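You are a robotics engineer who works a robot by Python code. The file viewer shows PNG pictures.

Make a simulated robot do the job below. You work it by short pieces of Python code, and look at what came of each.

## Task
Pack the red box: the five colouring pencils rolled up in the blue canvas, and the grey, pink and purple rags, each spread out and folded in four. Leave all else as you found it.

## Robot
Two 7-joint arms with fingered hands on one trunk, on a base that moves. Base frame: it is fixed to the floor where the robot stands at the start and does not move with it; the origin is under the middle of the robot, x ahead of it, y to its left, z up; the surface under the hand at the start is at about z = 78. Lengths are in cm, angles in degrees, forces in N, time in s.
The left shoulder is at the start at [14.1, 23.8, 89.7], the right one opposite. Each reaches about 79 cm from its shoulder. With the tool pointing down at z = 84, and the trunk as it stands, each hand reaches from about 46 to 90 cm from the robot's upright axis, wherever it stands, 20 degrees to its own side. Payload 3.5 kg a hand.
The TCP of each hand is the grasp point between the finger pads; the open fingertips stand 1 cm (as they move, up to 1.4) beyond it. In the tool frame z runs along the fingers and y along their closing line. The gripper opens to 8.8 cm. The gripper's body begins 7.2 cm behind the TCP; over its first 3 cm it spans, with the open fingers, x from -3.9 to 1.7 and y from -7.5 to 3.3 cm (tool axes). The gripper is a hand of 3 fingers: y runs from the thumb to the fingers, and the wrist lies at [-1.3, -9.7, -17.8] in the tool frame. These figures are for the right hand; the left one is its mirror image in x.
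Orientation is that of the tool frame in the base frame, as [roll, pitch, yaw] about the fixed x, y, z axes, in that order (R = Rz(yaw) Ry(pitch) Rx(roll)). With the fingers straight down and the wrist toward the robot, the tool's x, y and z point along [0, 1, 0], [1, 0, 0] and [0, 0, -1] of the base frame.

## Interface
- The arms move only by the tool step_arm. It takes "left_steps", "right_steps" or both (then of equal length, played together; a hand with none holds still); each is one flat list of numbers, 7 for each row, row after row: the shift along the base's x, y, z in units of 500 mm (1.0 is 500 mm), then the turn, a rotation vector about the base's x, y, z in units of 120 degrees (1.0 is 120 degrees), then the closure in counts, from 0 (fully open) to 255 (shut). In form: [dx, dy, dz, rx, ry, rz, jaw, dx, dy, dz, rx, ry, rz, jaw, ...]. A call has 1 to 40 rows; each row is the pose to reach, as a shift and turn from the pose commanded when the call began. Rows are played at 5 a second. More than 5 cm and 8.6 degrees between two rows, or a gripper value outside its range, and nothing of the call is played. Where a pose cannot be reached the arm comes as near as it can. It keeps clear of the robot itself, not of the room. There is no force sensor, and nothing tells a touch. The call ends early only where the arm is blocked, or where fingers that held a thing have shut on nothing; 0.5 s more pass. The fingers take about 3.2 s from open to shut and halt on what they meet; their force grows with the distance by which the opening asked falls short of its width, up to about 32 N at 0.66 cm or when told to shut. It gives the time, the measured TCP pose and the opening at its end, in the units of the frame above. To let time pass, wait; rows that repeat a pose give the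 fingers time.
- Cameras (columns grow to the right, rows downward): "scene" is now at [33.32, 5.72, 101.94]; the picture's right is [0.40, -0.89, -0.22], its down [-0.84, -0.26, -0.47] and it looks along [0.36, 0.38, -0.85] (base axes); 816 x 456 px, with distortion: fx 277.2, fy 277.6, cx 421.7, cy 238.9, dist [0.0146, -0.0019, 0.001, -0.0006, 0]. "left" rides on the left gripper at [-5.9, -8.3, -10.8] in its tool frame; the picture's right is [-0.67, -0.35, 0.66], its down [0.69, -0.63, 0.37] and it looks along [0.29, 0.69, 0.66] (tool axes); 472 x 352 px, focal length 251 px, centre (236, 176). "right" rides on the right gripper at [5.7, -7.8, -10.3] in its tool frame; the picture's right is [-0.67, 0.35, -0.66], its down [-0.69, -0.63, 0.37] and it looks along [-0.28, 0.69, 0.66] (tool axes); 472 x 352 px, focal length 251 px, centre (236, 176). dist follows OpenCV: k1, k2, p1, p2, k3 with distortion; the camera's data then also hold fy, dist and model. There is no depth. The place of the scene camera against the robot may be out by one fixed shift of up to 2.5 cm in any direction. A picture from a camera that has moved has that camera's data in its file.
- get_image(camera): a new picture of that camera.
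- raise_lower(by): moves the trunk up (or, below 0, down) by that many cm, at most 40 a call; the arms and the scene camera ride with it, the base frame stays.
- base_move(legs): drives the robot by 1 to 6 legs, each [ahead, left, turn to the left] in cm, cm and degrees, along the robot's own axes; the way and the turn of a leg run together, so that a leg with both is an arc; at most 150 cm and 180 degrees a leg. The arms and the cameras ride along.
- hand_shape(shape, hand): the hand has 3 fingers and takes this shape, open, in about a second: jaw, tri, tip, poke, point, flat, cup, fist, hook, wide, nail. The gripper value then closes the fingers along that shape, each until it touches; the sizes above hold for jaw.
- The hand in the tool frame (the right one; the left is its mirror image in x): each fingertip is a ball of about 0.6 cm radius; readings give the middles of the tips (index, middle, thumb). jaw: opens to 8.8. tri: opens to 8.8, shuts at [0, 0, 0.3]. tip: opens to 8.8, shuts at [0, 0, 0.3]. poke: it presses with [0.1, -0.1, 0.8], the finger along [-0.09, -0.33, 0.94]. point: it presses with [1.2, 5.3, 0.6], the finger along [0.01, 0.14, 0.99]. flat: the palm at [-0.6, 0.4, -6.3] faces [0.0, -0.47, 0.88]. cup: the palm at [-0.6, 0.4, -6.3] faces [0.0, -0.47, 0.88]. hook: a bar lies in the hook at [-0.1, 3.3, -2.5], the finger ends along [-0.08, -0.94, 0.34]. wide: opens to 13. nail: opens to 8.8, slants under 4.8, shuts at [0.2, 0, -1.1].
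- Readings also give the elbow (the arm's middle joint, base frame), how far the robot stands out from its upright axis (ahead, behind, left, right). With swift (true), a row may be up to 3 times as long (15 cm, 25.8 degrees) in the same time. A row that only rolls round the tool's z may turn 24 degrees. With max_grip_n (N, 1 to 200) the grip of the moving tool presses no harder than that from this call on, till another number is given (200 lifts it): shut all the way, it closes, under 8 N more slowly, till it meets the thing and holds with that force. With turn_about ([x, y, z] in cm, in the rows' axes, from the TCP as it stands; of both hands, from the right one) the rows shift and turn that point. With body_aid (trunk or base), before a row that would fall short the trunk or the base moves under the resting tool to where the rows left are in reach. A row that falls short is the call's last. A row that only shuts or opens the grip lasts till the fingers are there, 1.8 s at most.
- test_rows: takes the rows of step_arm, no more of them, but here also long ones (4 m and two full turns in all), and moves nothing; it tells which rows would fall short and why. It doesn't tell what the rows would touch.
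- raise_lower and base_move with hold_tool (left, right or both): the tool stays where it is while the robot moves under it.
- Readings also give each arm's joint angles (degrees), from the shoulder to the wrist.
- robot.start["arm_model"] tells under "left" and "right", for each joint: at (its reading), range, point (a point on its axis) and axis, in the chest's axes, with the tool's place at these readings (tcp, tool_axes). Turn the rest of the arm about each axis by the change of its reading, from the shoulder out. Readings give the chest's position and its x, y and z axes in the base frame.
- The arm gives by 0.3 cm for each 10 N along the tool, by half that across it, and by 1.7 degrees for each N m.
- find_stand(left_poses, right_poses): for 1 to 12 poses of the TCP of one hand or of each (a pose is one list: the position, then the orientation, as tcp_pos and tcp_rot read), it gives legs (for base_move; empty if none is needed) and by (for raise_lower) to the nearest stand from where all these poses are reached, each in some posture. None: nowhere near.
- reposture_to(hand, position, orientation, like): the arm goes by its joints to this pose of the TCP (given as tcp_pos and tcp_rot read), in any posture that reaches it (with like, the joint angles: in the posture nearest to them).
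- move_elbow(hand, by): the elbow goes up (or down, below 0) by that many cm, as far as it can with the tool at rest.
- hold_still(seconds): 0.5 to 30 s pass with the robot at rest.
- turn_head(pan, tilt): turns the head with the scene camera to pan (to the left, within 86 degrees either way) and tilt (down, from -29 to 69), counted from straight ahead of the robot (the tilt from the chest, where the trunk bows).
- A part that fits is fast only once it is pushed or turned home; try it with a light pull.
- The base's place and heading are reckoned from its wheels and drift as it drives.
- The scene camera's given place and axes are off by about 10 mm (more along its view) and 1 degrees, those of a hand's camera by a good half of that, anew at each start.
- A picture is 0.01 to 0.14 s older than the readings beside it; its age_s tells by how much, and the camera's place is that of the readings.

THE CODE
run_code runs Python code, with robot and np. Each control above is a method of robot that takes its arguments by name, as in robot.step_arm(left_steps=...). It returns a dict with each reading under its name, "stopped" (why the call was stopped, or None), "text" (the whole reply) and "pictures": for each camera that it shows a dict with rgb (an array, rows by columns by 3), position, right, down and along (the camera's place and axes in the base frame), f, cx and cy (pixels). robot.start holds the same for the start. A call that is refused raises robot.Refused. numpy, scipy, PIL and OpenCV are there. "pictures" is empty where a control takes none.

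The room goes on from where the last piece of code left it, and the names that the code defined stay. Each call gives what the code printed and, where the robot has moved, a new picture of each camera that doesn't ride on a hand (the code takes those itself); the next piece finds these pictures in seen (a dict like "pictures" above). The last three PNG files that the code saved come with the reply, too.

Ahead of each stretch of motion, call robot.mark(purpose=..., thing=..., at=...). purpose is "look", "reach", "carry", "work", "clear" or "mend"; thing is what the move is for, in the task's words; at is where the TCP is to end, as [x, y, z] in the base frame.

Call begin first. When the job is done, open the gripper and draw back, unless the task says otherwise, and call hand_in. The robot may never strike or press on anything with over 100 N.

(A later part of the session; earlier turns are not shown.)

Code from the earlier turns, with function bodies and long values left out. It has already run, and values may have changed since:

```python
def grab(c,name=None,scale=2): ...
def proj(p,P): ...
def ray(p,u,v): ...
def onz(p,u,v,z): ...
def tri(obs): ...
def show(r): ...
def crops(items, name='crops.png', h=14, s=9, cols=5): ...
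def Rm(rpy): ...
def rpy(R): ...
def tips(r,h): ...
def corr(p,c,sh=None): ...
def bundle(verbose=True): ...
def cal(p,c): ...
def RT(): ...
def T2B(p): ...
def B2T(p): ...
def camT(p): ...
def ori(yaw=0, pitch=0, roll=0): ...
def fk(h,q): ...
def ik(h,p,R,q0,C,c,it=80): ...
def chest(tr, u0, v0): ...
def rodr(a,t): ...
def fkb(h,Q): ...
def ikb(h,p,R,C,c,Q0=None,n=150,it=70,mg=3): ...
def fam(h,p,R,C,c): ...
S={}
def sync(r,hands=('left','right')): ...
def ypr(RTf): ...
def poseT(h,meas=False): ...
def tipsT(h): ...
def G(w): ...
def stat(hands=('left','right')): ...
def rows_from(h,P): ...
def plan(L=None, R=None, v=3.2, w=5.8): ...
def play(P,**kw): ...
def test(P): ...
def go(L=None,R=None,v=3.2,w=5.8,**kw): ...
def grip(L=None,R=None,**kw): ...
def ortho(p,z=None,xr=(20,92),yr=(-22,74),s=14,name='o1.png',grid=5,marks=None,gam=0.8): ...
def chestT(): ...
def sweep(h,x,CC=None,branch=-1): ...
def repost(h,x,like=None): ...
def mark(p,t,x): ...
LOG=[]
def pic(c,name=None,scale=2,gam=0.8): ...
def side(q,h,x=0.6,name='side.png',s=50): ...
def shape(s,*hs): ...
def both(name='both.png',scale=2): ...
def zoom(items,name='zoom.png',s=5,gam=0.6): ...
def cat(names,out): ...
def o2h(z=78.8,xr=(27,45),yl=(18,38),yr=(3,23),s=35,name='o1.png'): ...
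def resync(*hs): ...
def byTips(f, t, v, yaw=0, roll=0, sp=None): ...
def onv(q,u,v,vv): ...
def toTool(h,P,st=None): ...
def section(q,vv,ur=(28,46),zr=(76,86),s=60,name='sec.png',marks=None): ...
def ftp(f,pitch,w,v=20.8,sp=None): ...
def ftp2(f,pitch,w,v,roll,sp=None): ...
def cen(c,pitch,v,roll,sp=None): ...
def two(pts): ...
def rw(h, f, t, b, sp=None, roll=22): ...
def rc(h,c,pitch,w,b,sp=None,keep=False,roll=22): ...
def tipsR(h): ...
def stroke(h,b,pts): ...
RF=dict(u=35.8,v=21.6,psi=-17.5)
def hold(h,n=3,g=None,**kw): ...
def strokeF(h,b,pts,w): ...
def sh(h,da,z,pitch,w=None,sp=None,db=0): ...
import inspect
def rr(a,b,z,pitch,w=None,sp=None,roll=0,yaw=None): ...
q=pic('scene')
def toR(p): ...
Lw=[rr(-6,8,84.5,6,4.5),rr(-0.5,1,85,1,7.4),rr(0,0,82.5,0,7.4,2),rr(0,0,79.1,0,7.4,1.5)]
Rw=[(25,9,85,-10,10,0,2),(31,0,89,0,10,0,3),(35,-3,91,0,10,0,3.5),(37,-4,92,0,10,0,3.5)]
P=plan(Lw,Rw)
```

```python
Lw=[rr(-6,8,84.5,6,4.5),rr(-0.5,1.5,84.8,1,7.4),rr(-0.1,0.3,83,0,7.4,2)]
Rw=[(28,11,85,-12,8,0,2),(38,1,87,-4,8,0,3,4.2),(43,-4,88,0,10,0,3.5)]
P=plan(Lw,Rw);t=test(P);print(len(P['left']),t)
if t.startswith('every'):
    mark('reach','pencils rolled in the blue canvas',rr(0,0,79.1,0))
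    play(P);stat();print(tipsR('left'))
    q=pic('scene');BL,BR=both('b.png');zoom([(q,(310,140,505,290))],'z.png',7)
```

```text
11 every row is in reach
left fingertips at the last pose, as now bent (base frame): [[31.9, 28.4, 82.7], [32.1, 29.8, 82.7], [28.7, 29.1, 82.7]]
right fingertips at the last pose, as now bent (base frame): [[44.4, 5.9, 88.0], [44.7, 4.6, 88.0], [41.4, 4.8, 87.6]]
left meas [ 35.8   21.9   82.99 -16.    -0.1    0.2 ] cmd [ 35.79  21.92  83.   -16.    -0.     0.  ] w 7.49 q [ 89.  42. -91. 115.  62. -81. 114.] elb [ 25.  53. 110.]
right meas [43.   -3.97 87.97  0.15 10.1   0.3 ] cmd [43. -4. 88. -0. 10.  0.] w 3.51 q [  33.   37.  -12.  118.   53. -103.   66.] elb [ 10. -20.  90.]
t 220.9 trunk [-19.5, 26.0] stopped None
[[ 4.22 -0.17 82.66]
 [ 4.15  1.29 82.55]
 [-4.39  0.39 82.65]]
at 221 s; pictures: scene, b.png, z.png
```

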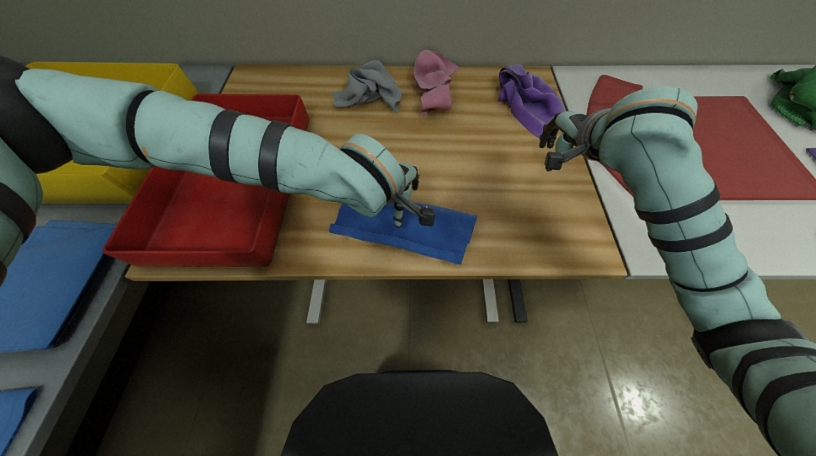

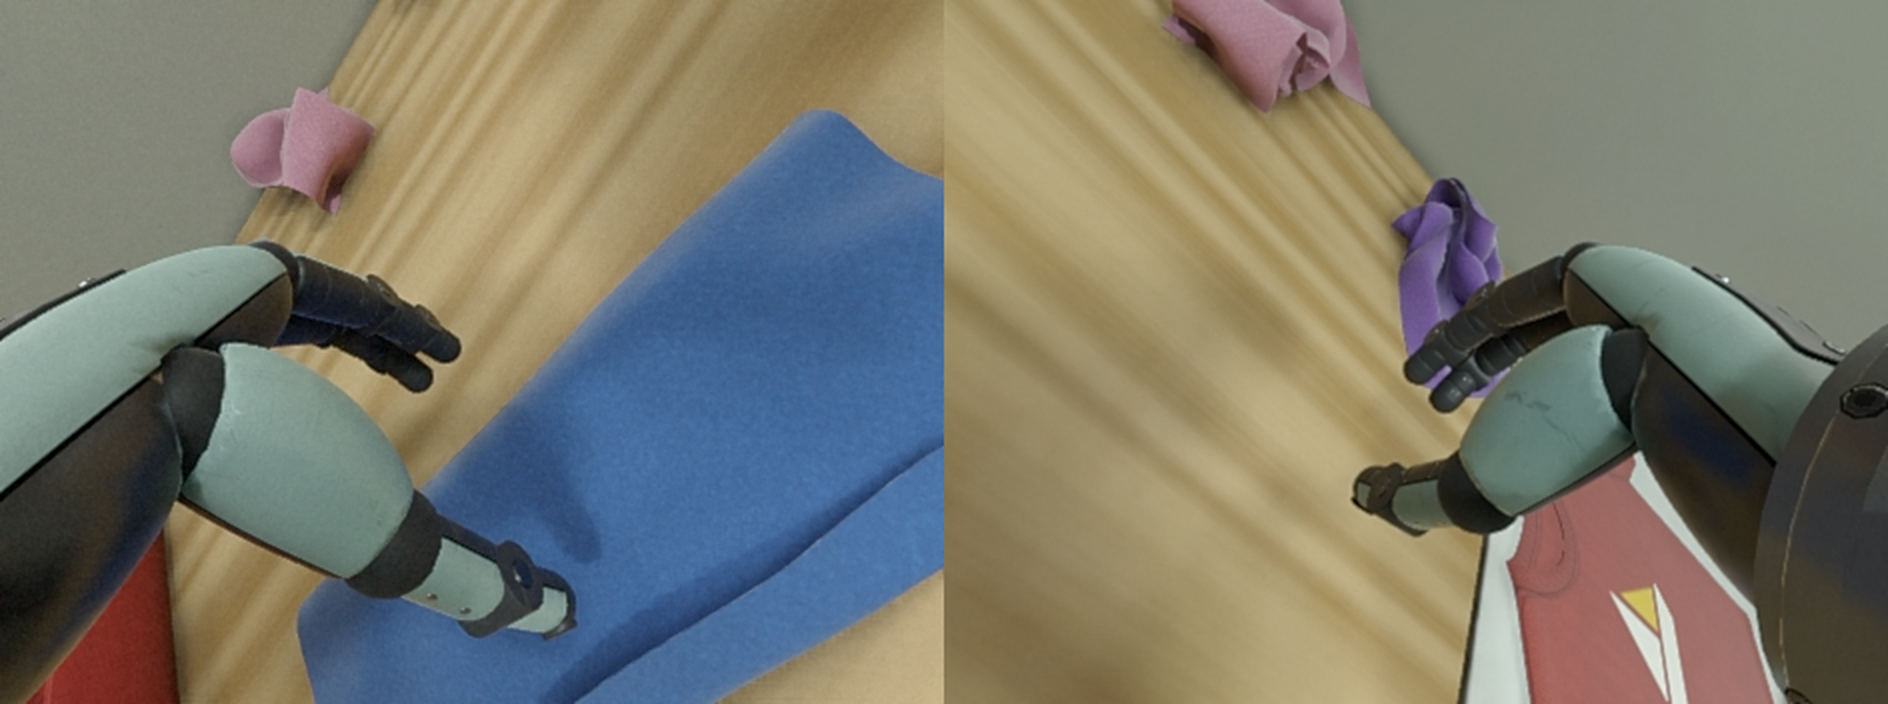

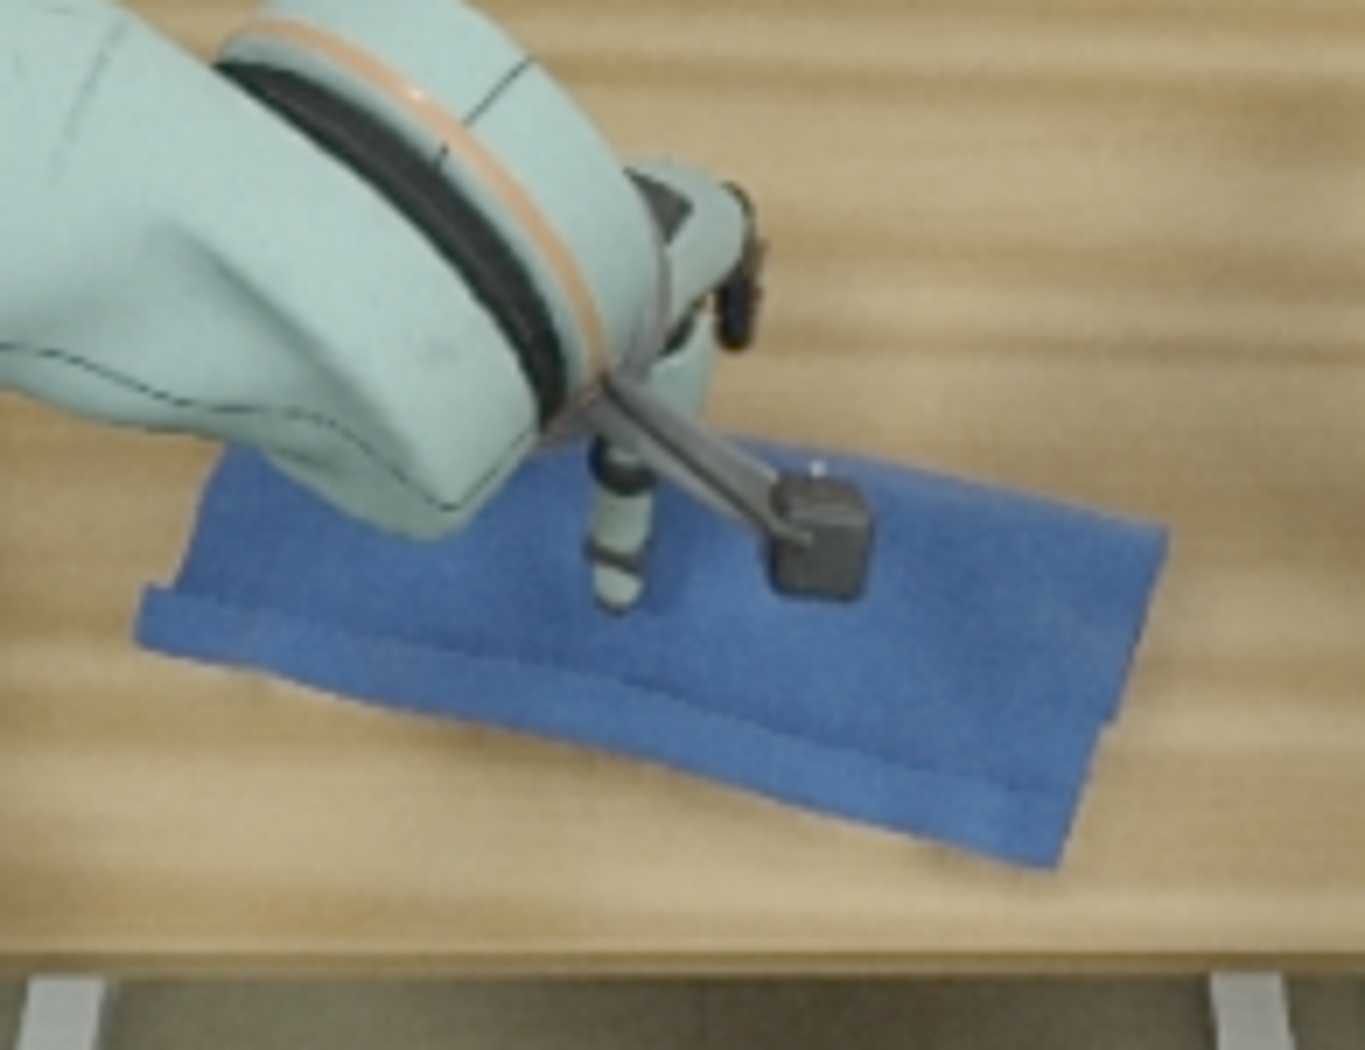

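```python
go([rr(0.1,0.1,79.2,0,None,1.4)]);print(tipsR('left'))
grip(L=0,max_grip_n=7);stat(['left']);print(S['text'][:400]);print(tipsR('left'))
q=pic('scene');BL,BR=both('b.png');zoom([(q,(310,140,505,290))],'z.png',7)
```

```text
[[ 4.47 -0.36 78.85]
 [ 4.4   1.1  78.74]
 [-4.14  0.2  78.84]]
left meas [ 35.97  21.64  79.21 -16.    -0.1    0.2 ] cmd [ 35.92  21.67  79.2  -16.    -0.     0.  ] w 1.13 q [ 85.  40. -92. 111.  56. -79. 113.] elb [ 25.  52. 107.]
t 225.6 trunk [-19.5, 26.0] stopped None
time: 225.6
left_tcp_pos: [30.63, 28.7, 79.21]
left_tcp_rot: [-179.9, -0.2, 86.1]
left_grip_width: 1.13
left_shape: jaw
left_fingertips: [[-0.34, -0.14, 0.17], [0.96, -0.12, 0.26], [0.01, -3.12, 0.28]]
left_joint angles: [84.9, 39.6, -91.9, 111.1, 56.5, -78.9, 113.2]
left_elbow: [13.3, 56.4, 107.3]
right_tcp_pos: [42.89, 5.13, 87.97]
right_tcp_rot: [169.9, -0.3, 102.3]
right_grip_width: 3.51
right
[[ 0.01 -0.25 79.04]
 [ 0.03  1.05 78.95]
 [-2.97  0.1  78.94]]
at 226 s; pictures: scene, b.png, z.png
```

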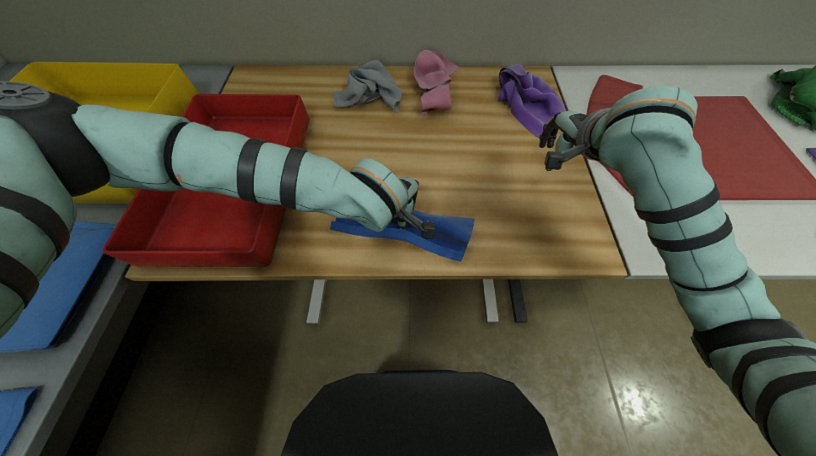

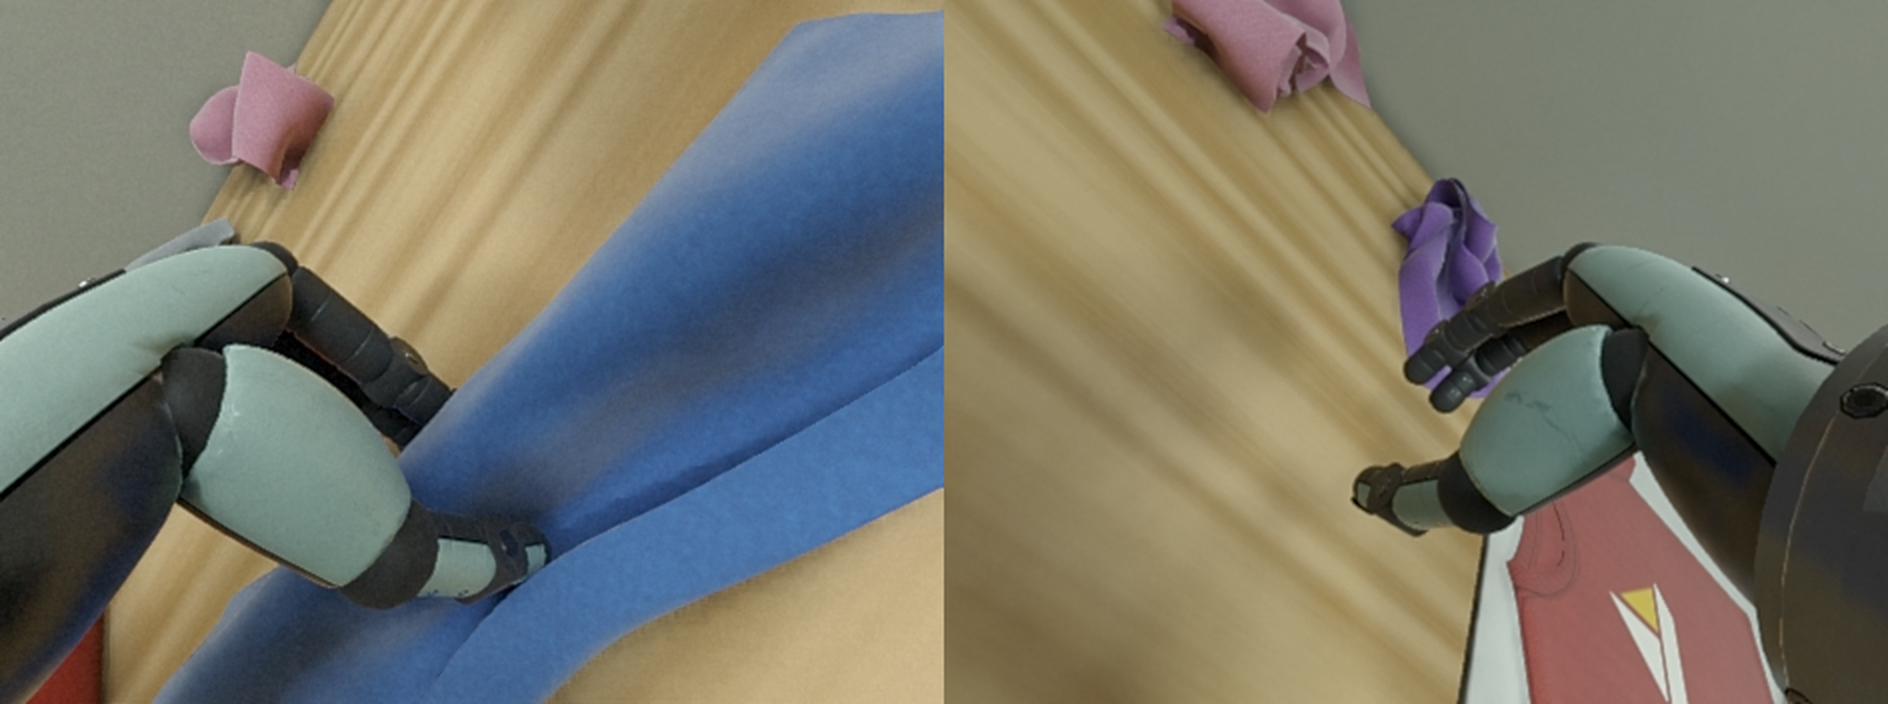

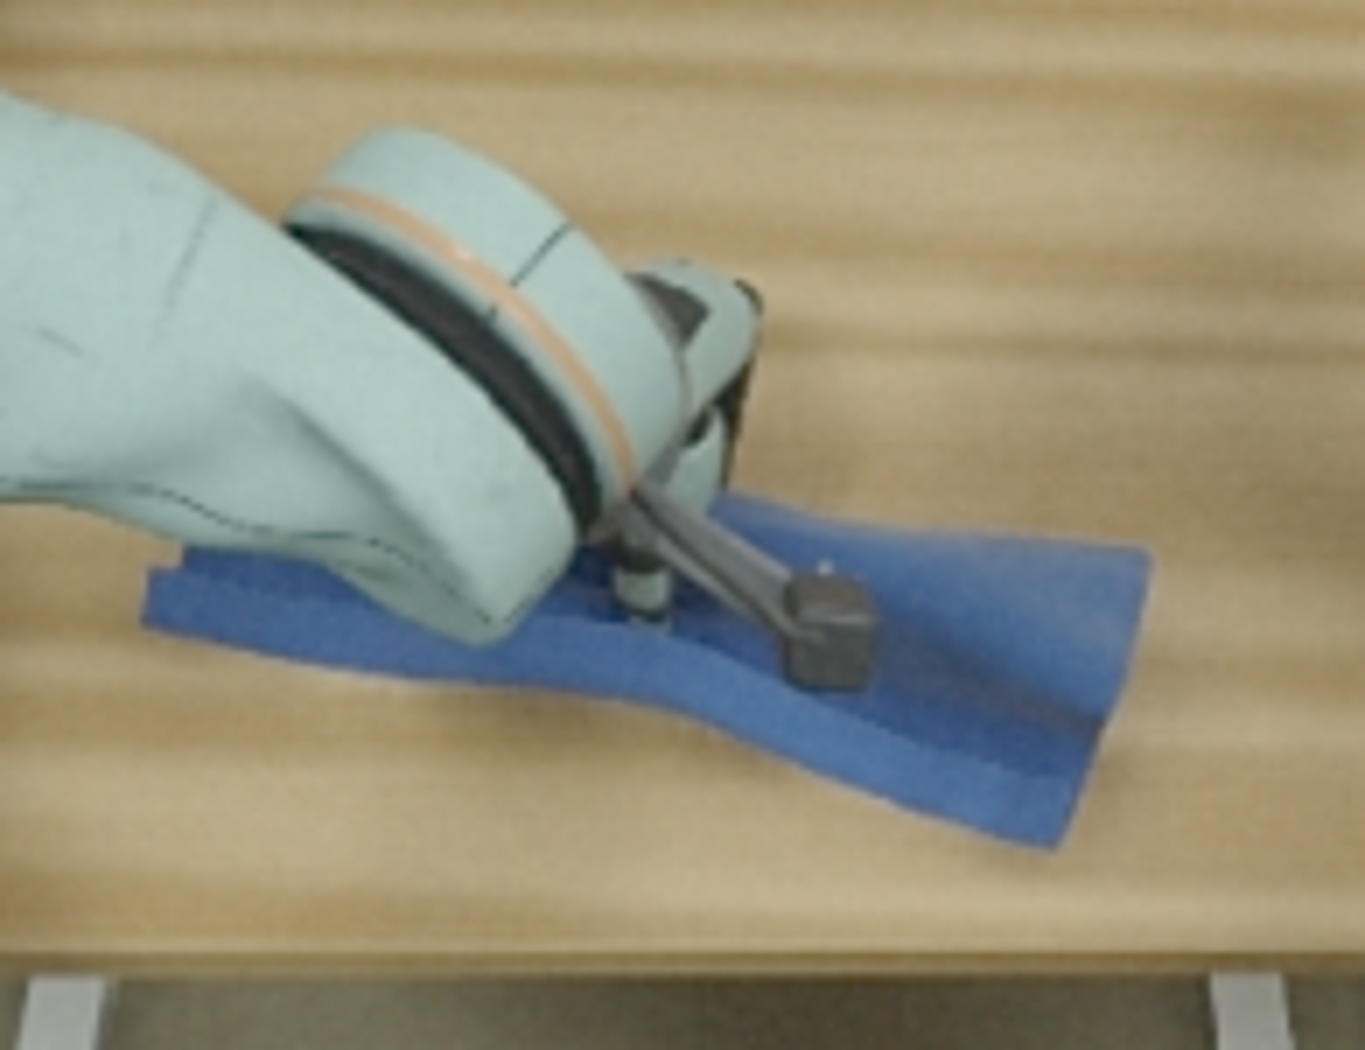

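```python
mark('carry','pencils rolled in the blue canvas',(42,63.5,79.8))
x=poseT('left')
go([(x[0],x[1],81,-16,0,0,None,0.9),(x[0]+1.5,x[1]+0.5,86,-18,0,0,None,1.6)]);stat(['left']);print(S['left_fingertips'])
q=pic('scene');BL,BR=both('b.png');zoom([(q,(310,140,505,290))],'z.png',7)
```

```text
left meas [ 37.46  22.2   86.02 -17.9   -0.     0.1 ] cmd [ 37.42  22.17  86.   -18.    -0.     0.  ] w 0.59 q [ 93.  45. -89. 114.  67. -78. 107.] elb [ 25.  54. 112.]
t 227.7 trunk [-19.5, 26.0] stopped None
[[-0.57, -0.18, 0.18], [1.02, -0.25, 0.33], [-0.02, -2.74, 0.28]]
at 228 s; pictures: scene, b.png, z.png
```

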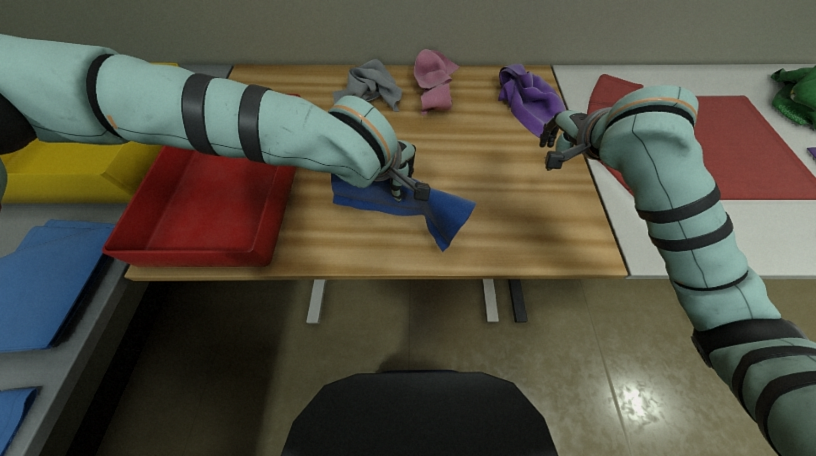

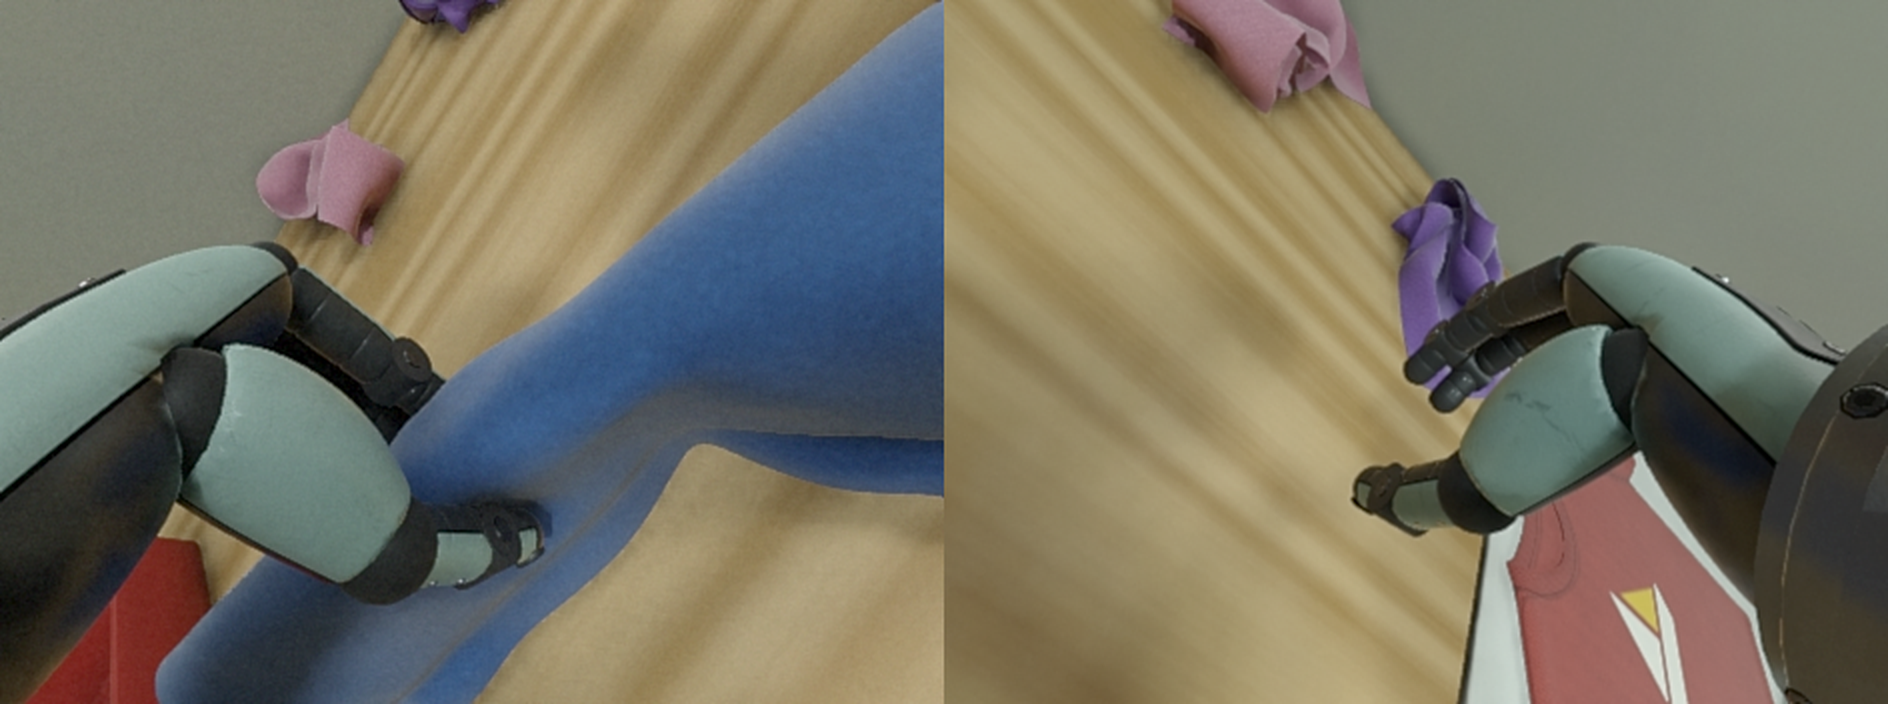

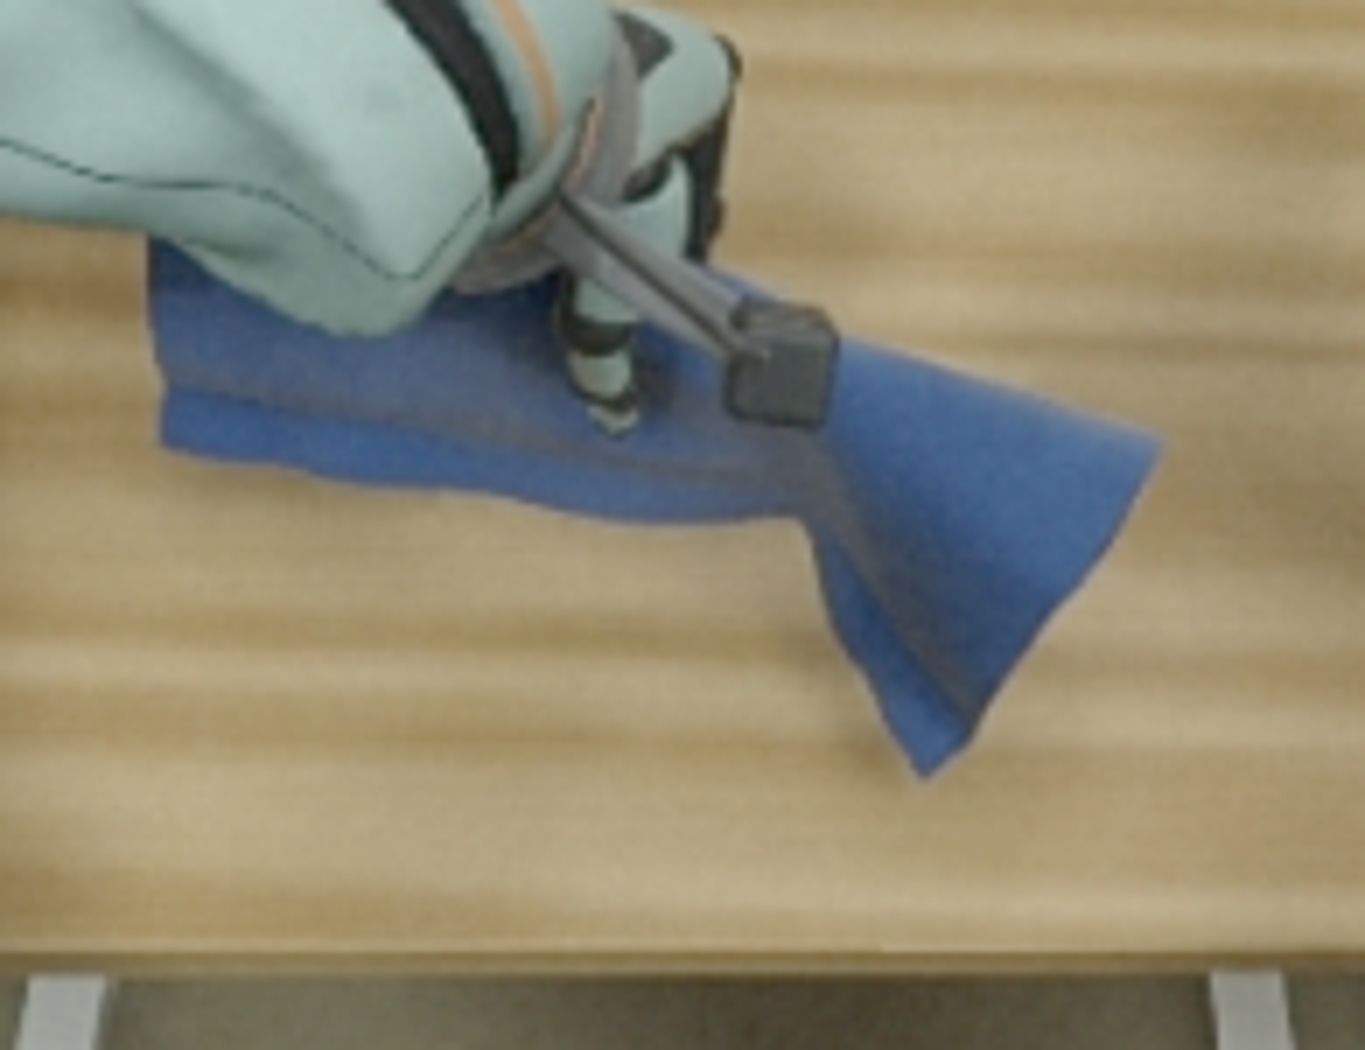

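```python
def line2(qa,pa,qb,pb):
    n=np.cross(ray(qb,*pb[0]),ray(qb,*pb[1]));out=[]
    for p in pa:
        d=ray(qa,*p);t=n@(qb['position']-qa['position'])/(n@d);out.append(qa['position']+t*d)
    return np.array(out)
Z=lambda x,y:(310+x/7,140+y/7)
X=line2(q,[Z(850,340),Z(1000,385),Z(1160,440)],BL,[(300,141),(465,3)])
print(np.round(X,1),toR(X))
print('kink',tri([(q,*Z(803,515)),(BL,352,221)]))
for z in (78.2,80): print('corner',toR(onz(q,*Z(925,778),z)),'left corner',toR(onz(q,*Z(163,443),z)))
print(tipsR('left'))
zoom([(BL,(0,0,472,352))],'z.png',3)
```

```text
[[34.4 17.3 88.9]
 [34.4 13.6 87.3]
 [32.9  9.8 87. ]] [[ -0.13  -4.47  88.92]
 [  0.81  -8.06  87.28]
 [  0.49 -12.12  86.98]]
kink (array([33.34, 18.46, 83.09]), [0.08973702478387528, 0.08973702478386954])
corner [[-5.6  -8.41 78.2 ]] left corner [[-1.08 15.78 78.2 ]]
corner [[-6.46 -8.48 80.  ]] left corner [[-2.12 14.78 80.  ]]
[[ 1.23  0.47 85.84]
 [ 1.21  2.06 85.69]
 [-1.31  1.11 85.74]]
at 228 s; pictures: z.png
```

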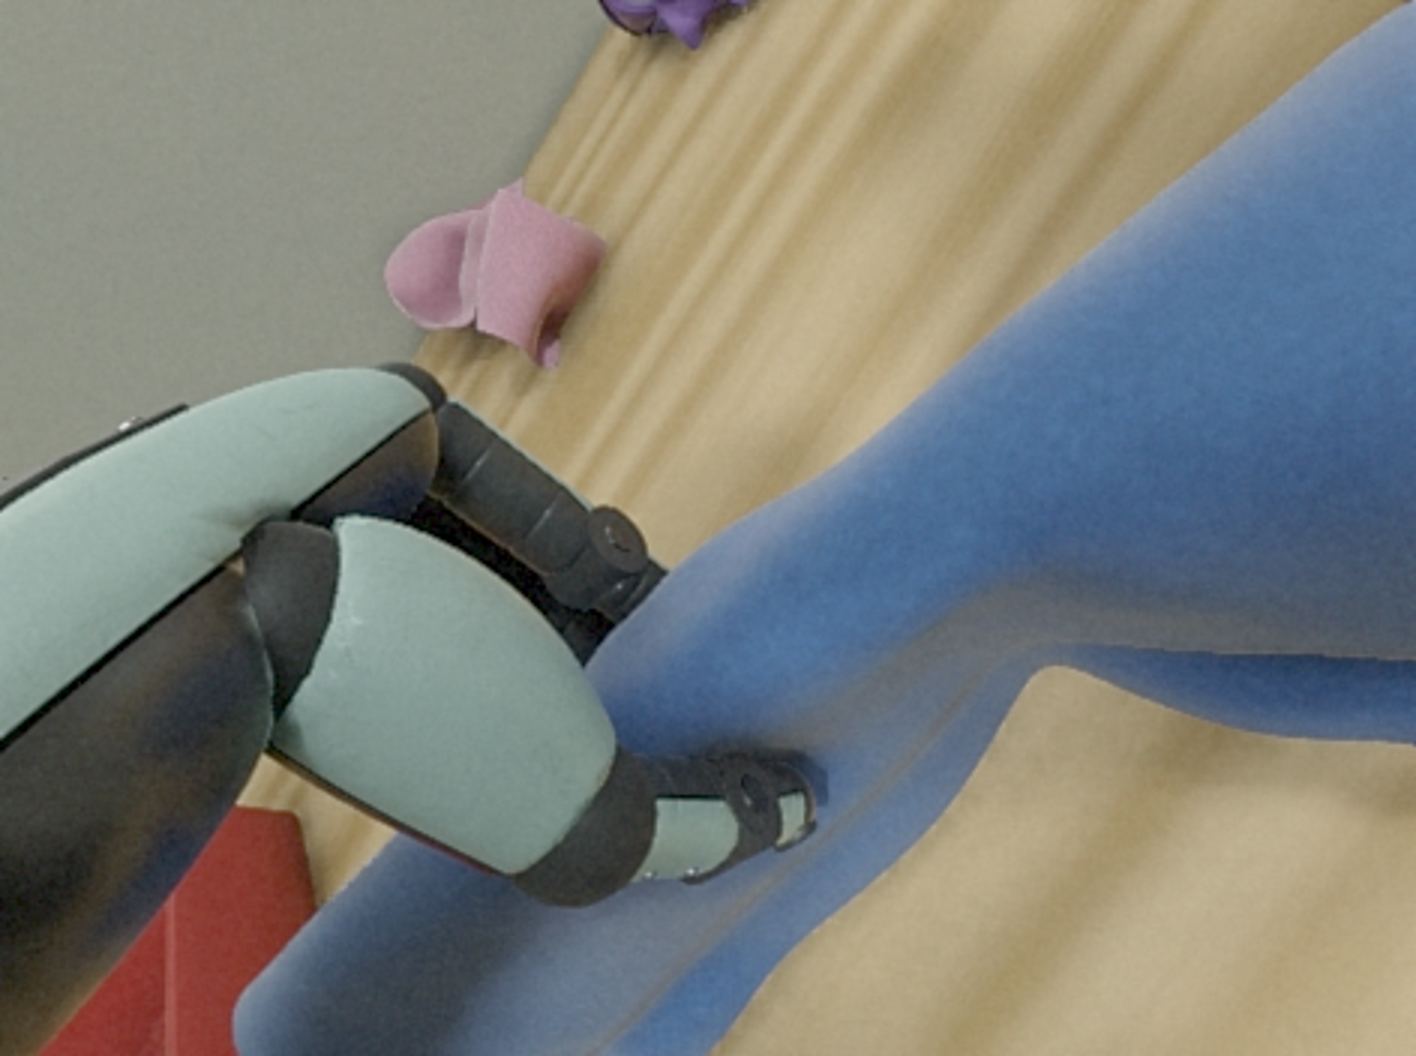

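```python
r=robot.base_move(legs=[[6,0,0]]);sync(r);print(r['text'][:1500]);stat()
print({k:v for k,v in r.items() if 'base' in k})
Lw=[(43.5,26,91.5,-30,0,0,None),(43,39,95,-60,0,0,None),(42.5,51,94.5,-86,0,0,None),(42.5,53.5,88.5,-90,0,0,None,2.5),(42.5,57.5,84,-90,0,0,None,2),(42.5,61.5,81.2,-90,0,0,None,2),(42.5,64,79.9,-90,0,0,None,1.5)]
P=plan(Lw);print(len(P['left']),test(P))
sweep('left',(42.5,64,79.9,-90,0,0))
```

```text
time: 232.4
left_tcp_pos: [37.93, 30.74, 86.02]
left_tcp_rot: [-179.9, -0.1, 84.1]
left_grip_width: 0.59
left_shape: jaw
left_fingertips: [[-0.57, -0.18, 0.18], [1.02, -0.25, 0.33], [-0.02, -2.74, 0.28]]
left_joint angles: [92.9, 45.1, -88.6, 114.4, 67.1, -78.0, 106.9]
left_elbow: [19.0, 58.9, 112.3]
right_tcp_pos: [48.82, 6.37, 87.98]
right_tcp_rot: [170.2, -0.3, 102.2]
right_grip_width: 3.51
right_shape: jaw
right_fingertips: [[0.53, 2.3, 0.35], [-0.98, 2.3, 0.26], [-0.02, -2.41, 0.2]]
right_joint angles: [33.3, 36.6, -11.7, 118.2, 53.3, -103.8, 66.0]
right_elbow: [20.0, -16.2, 89.6]
trunk travel left (down, up): [-19.4, 26.0]
robot x, y, heading: [-10.29, 18.03, 12.4]
stands out: [60.0, 26.0, 40.0, 47.0]
chest position: [-7.04, 18.38, 111.54]
chest axes: [[0.9607, 0.2092, -0.1827], [-0.2127, 0.9771, 0.0006], [0.1786, 0.0383, 0.9832]]
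head pan, tilt: [-0.1, 52.0]
left meas [ 43.53  22.11  86.02 -18.    -0.1    0.1 ] cmd [ 43.53  22.11  86.02 -18.    -0.1    0.1 ] w 0.59 q [ 93.  45. -89. 114.  67. -78. 107.] elb [ 31.  54. 112.]
right meas [49.07 -4.01 87.98  0.05  9.8   0.3 ] cmd [49.07 -4.01 87.98  0.05  9.8   0.3 ] w 3.51 q [  33.   37.  -12.  118.   53. -104.   66.] elb [ 16. -20.  90.]
t 232.4 trunk [-19.4, 26.0] stopped None
{}
22 every row is in reach
left fingertips at the last pose, as now bent (base frame): [[27.5, 71.6, 79.7], [29.0, 72.1, 79.6], [27.6, 74.2, 79.7]]
left (42.5, 64, 79.9, -90, 0, 0)
   [19. 61. 93.] [  41.   38.   25.   61.  128. -161.  -30.]
   [16. 66. 97.] [  37.   54.   -3.   60.  132. -126.  -52.]
   [ 16.  68. 101.] [  41.   65.  -25.   61.  142. -109.  -63.]
   [ 31.  49. 105.] [  86.   22.  119.   61.  -16. -142. -104.]
   [ 32.  51. 111.] [  97.   32.  143.   61.  -58. -116. -122.]
   [ 23.  65. 115.] [  94.   72. -136.   61. -158.  -78. -107.]
at 233 s; pictures: scene
```

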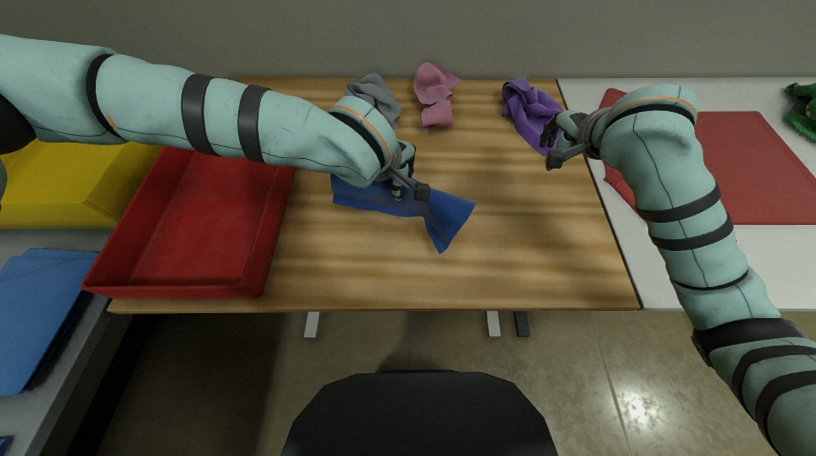

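```python
print([ (i,l.get('cam',None) if isinstance(l,dict) else type(l)) for i,l in enumerate(LOG)][-16:])
q=pic('scene')
sc=[l for l in LOG if (l[1] if isinstance(l,tuple) else l)['rgb'].shape[1]==816] if isinstance(LOG[0],dict) else None
print(len(sc) if sc else LOG[0][:1])
```

```text
[(110, 'right'), (111, 'scene'), (112, 'left'), (113, 'right'), (114, 'scene'), (115, 'left'), (116, 'right'), (117, 'scene'), (118, 'left'), (119, 'right'), (120, 'scene'), (121, 'left'), (122, 'right'), (123, 'scene'), (124, 'left'), (125, 'right')]
28
at 235 s; pictures: none, as the robot has not moved
```

```python
qa=LOG[111];qb=LOG[-1]
zoom([(qa,(0,50,320,290)),(qb,(0,50,320,320))],'z.png',3)
for z in (78,):
    print('near face bottom',onz(qa,50,201,z),onz(qb,50,229,z))
for z in (84,86,88,90,92): print(z,np.round(onz(qa,107,173.5,z),1),np.round(onz(qa,179,63.5,z),1))
```

```text
near face bottom [39.89 94.18 78.  ] [39.49 90.01 78.  ]
84 [41.9 78.3 84. ] [77.1 78.8 84. ]
86 [40.1 75.4 86. ] [73.7 76.  86. ]
88 [38.4 72.6 88. ] [70.2 73.1 88. ]
90 [36.6 69.8 90. ] [66.8 70.3 90. ]
92 [34.9 67.  92. ] [63.3 67.4 92. ]
at 235 s; pictures: z.png
```

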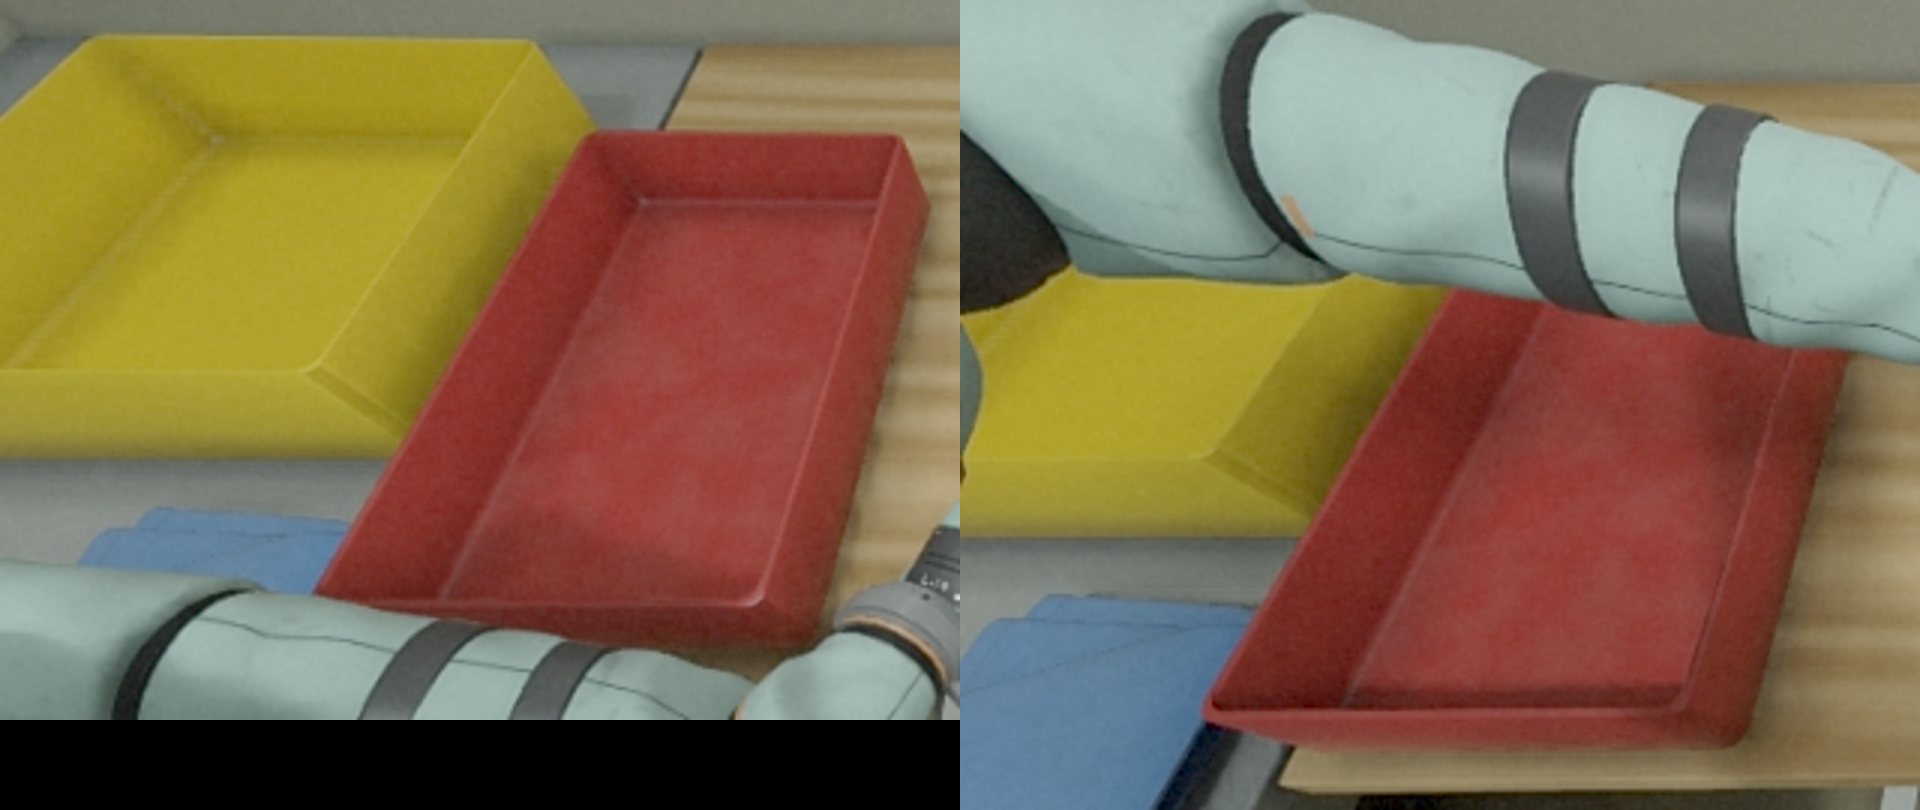

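```python
mark('carry','pencils rolled in the blue canvas',(42.5,64,79.9))
go(Lw[:4]);stat(['left']);print(S['left_fingertips'])
q=pic('scene');BL,BR=both('b.png');zoom([(q,(60,90,330,320))],'z.png',5)
```

```text
left meas [ 42.48  53.63  88.47 -89.8    0.1    0.1 ] cmd [ 42.5  53.5  88.5 -90.   -0.    0. ] w 0.55 q [ 70.  85. -71.  89. 156. -78. -62.] elb [ 16.  70. 114.]
t 238.2 trunk [-19.4, 26.0] stopped None
[[-0.57, -0.18, 0.18], [1.02, -0.25, 0.33], [-0.02, -2.74, 0.28]]
at 239 s; pictures: scene, b.png, z.png
```

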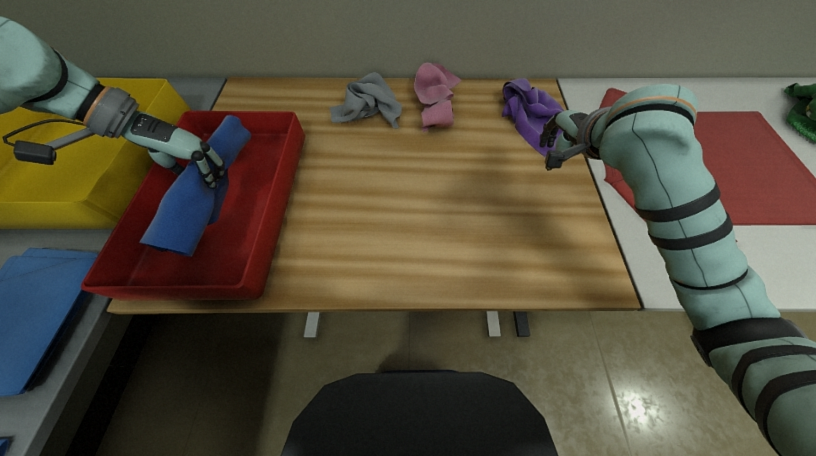

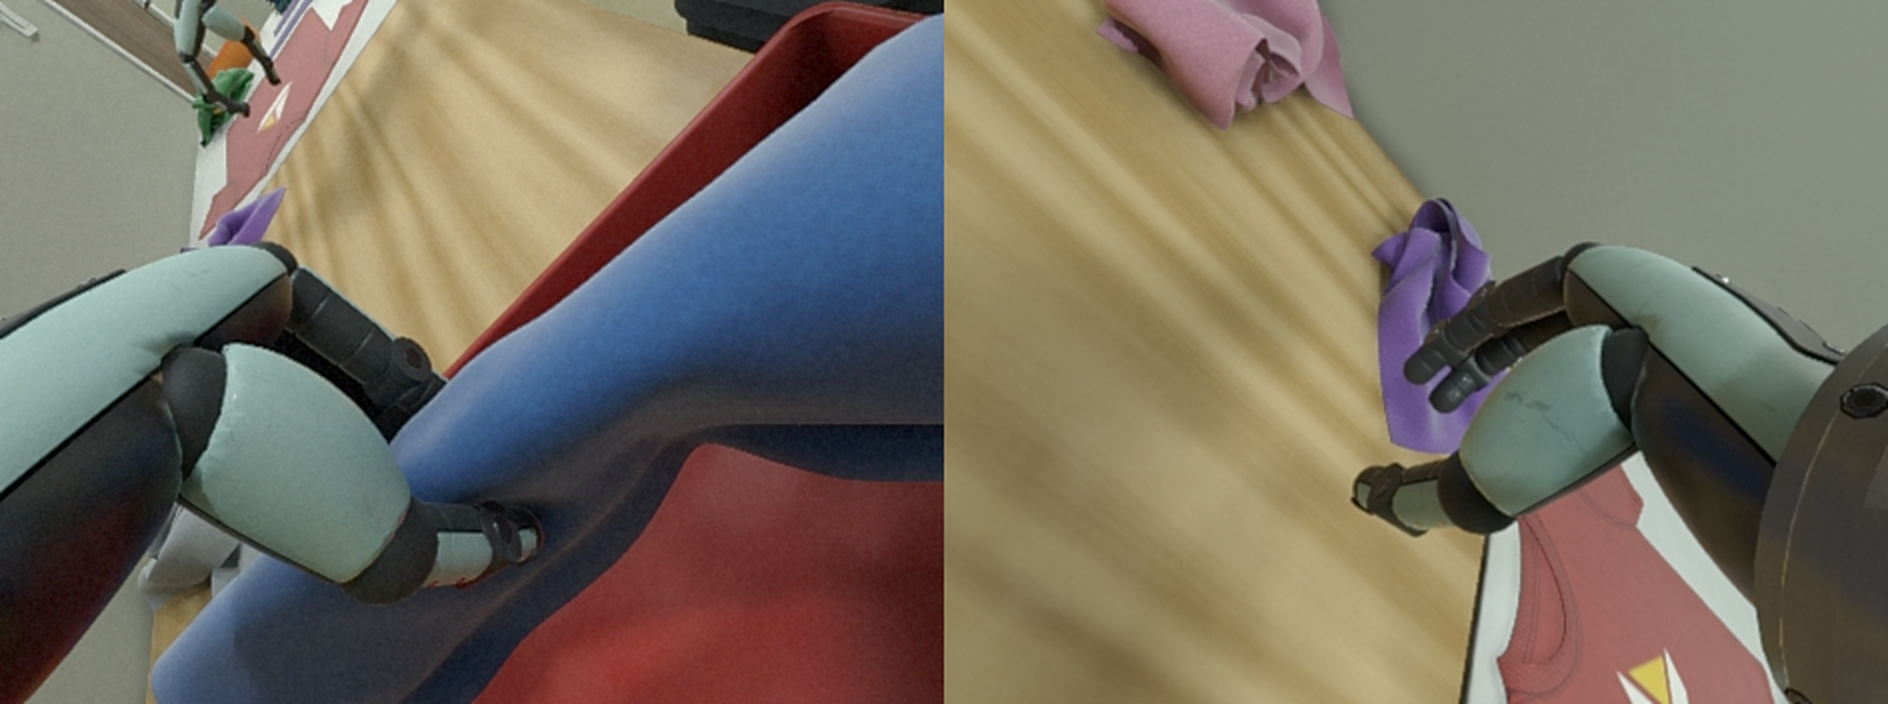

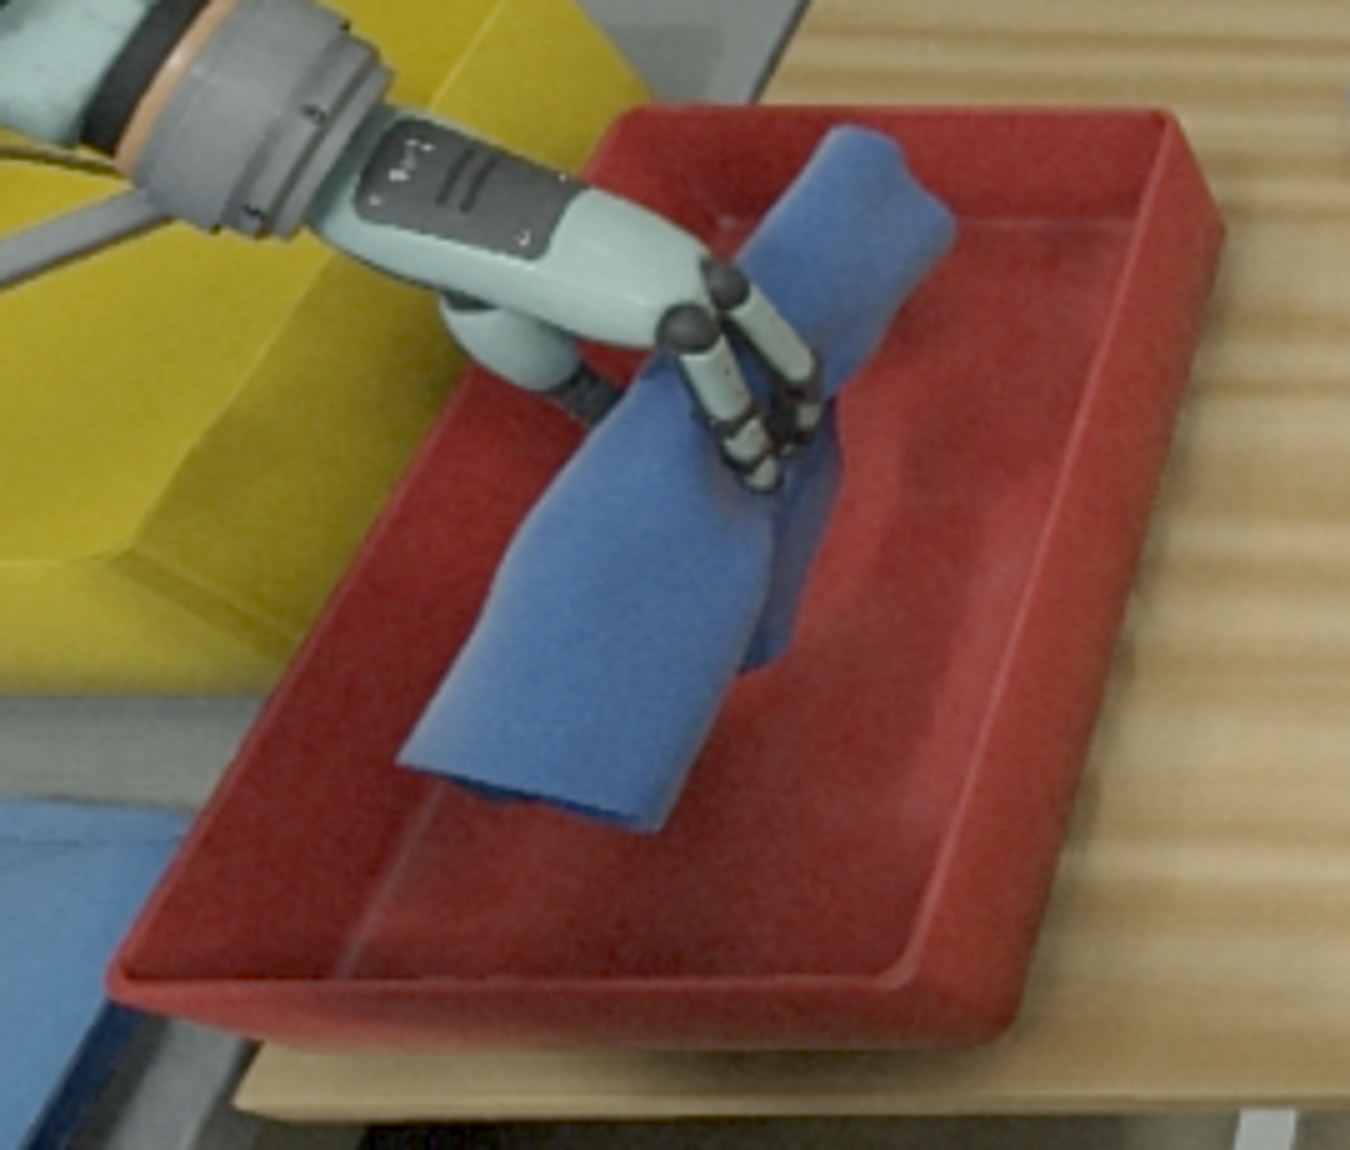

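```python
Lw=[(42.5,54,84,-90,0,0,None,2),(42.5,56.5,81.8,-90,0,0,None,1.6),(42.5,60.5,80.7,-90,0,0,None,1.6),(42.5,63.8,80.0,-90,0,0,None,1.4)]
P=plan(Lw);t=test(P);print(t)
if t.startswith('every'):
    play(P);stat(['left']);print(S['left_fingertips'])
    q=pic('scene');BL,BR=both('b.png');zoom([(q,(60,90,330,320))],'z.png',5)
```

```text
every row is in reach
left fingertips at the last pose, as now bent (base frame): [[27.5, 71.4, 79.8], [29.1, 71.9, 79.7], [27.6, 74.0, 79.8]]
left meas [ 42.52  63.82  80.45 -89.7    0.1    0.4 ] cmd [ 42.5  63.8  80.  -90.   -0.    0. ] w 0.59 q [ 51.  76. -54.  64. 155. -93. -74.] elb [ 16.  70. 107.]
t 243.9 trunk [-19.4, 26.0] stopped None
[[-0.57, -0.18, 0.18], [1.02, -0.25, 0.33], [-0.02, -2.74, 0.28]]
at 244 s; pictures: scene, b.png, z.png
```

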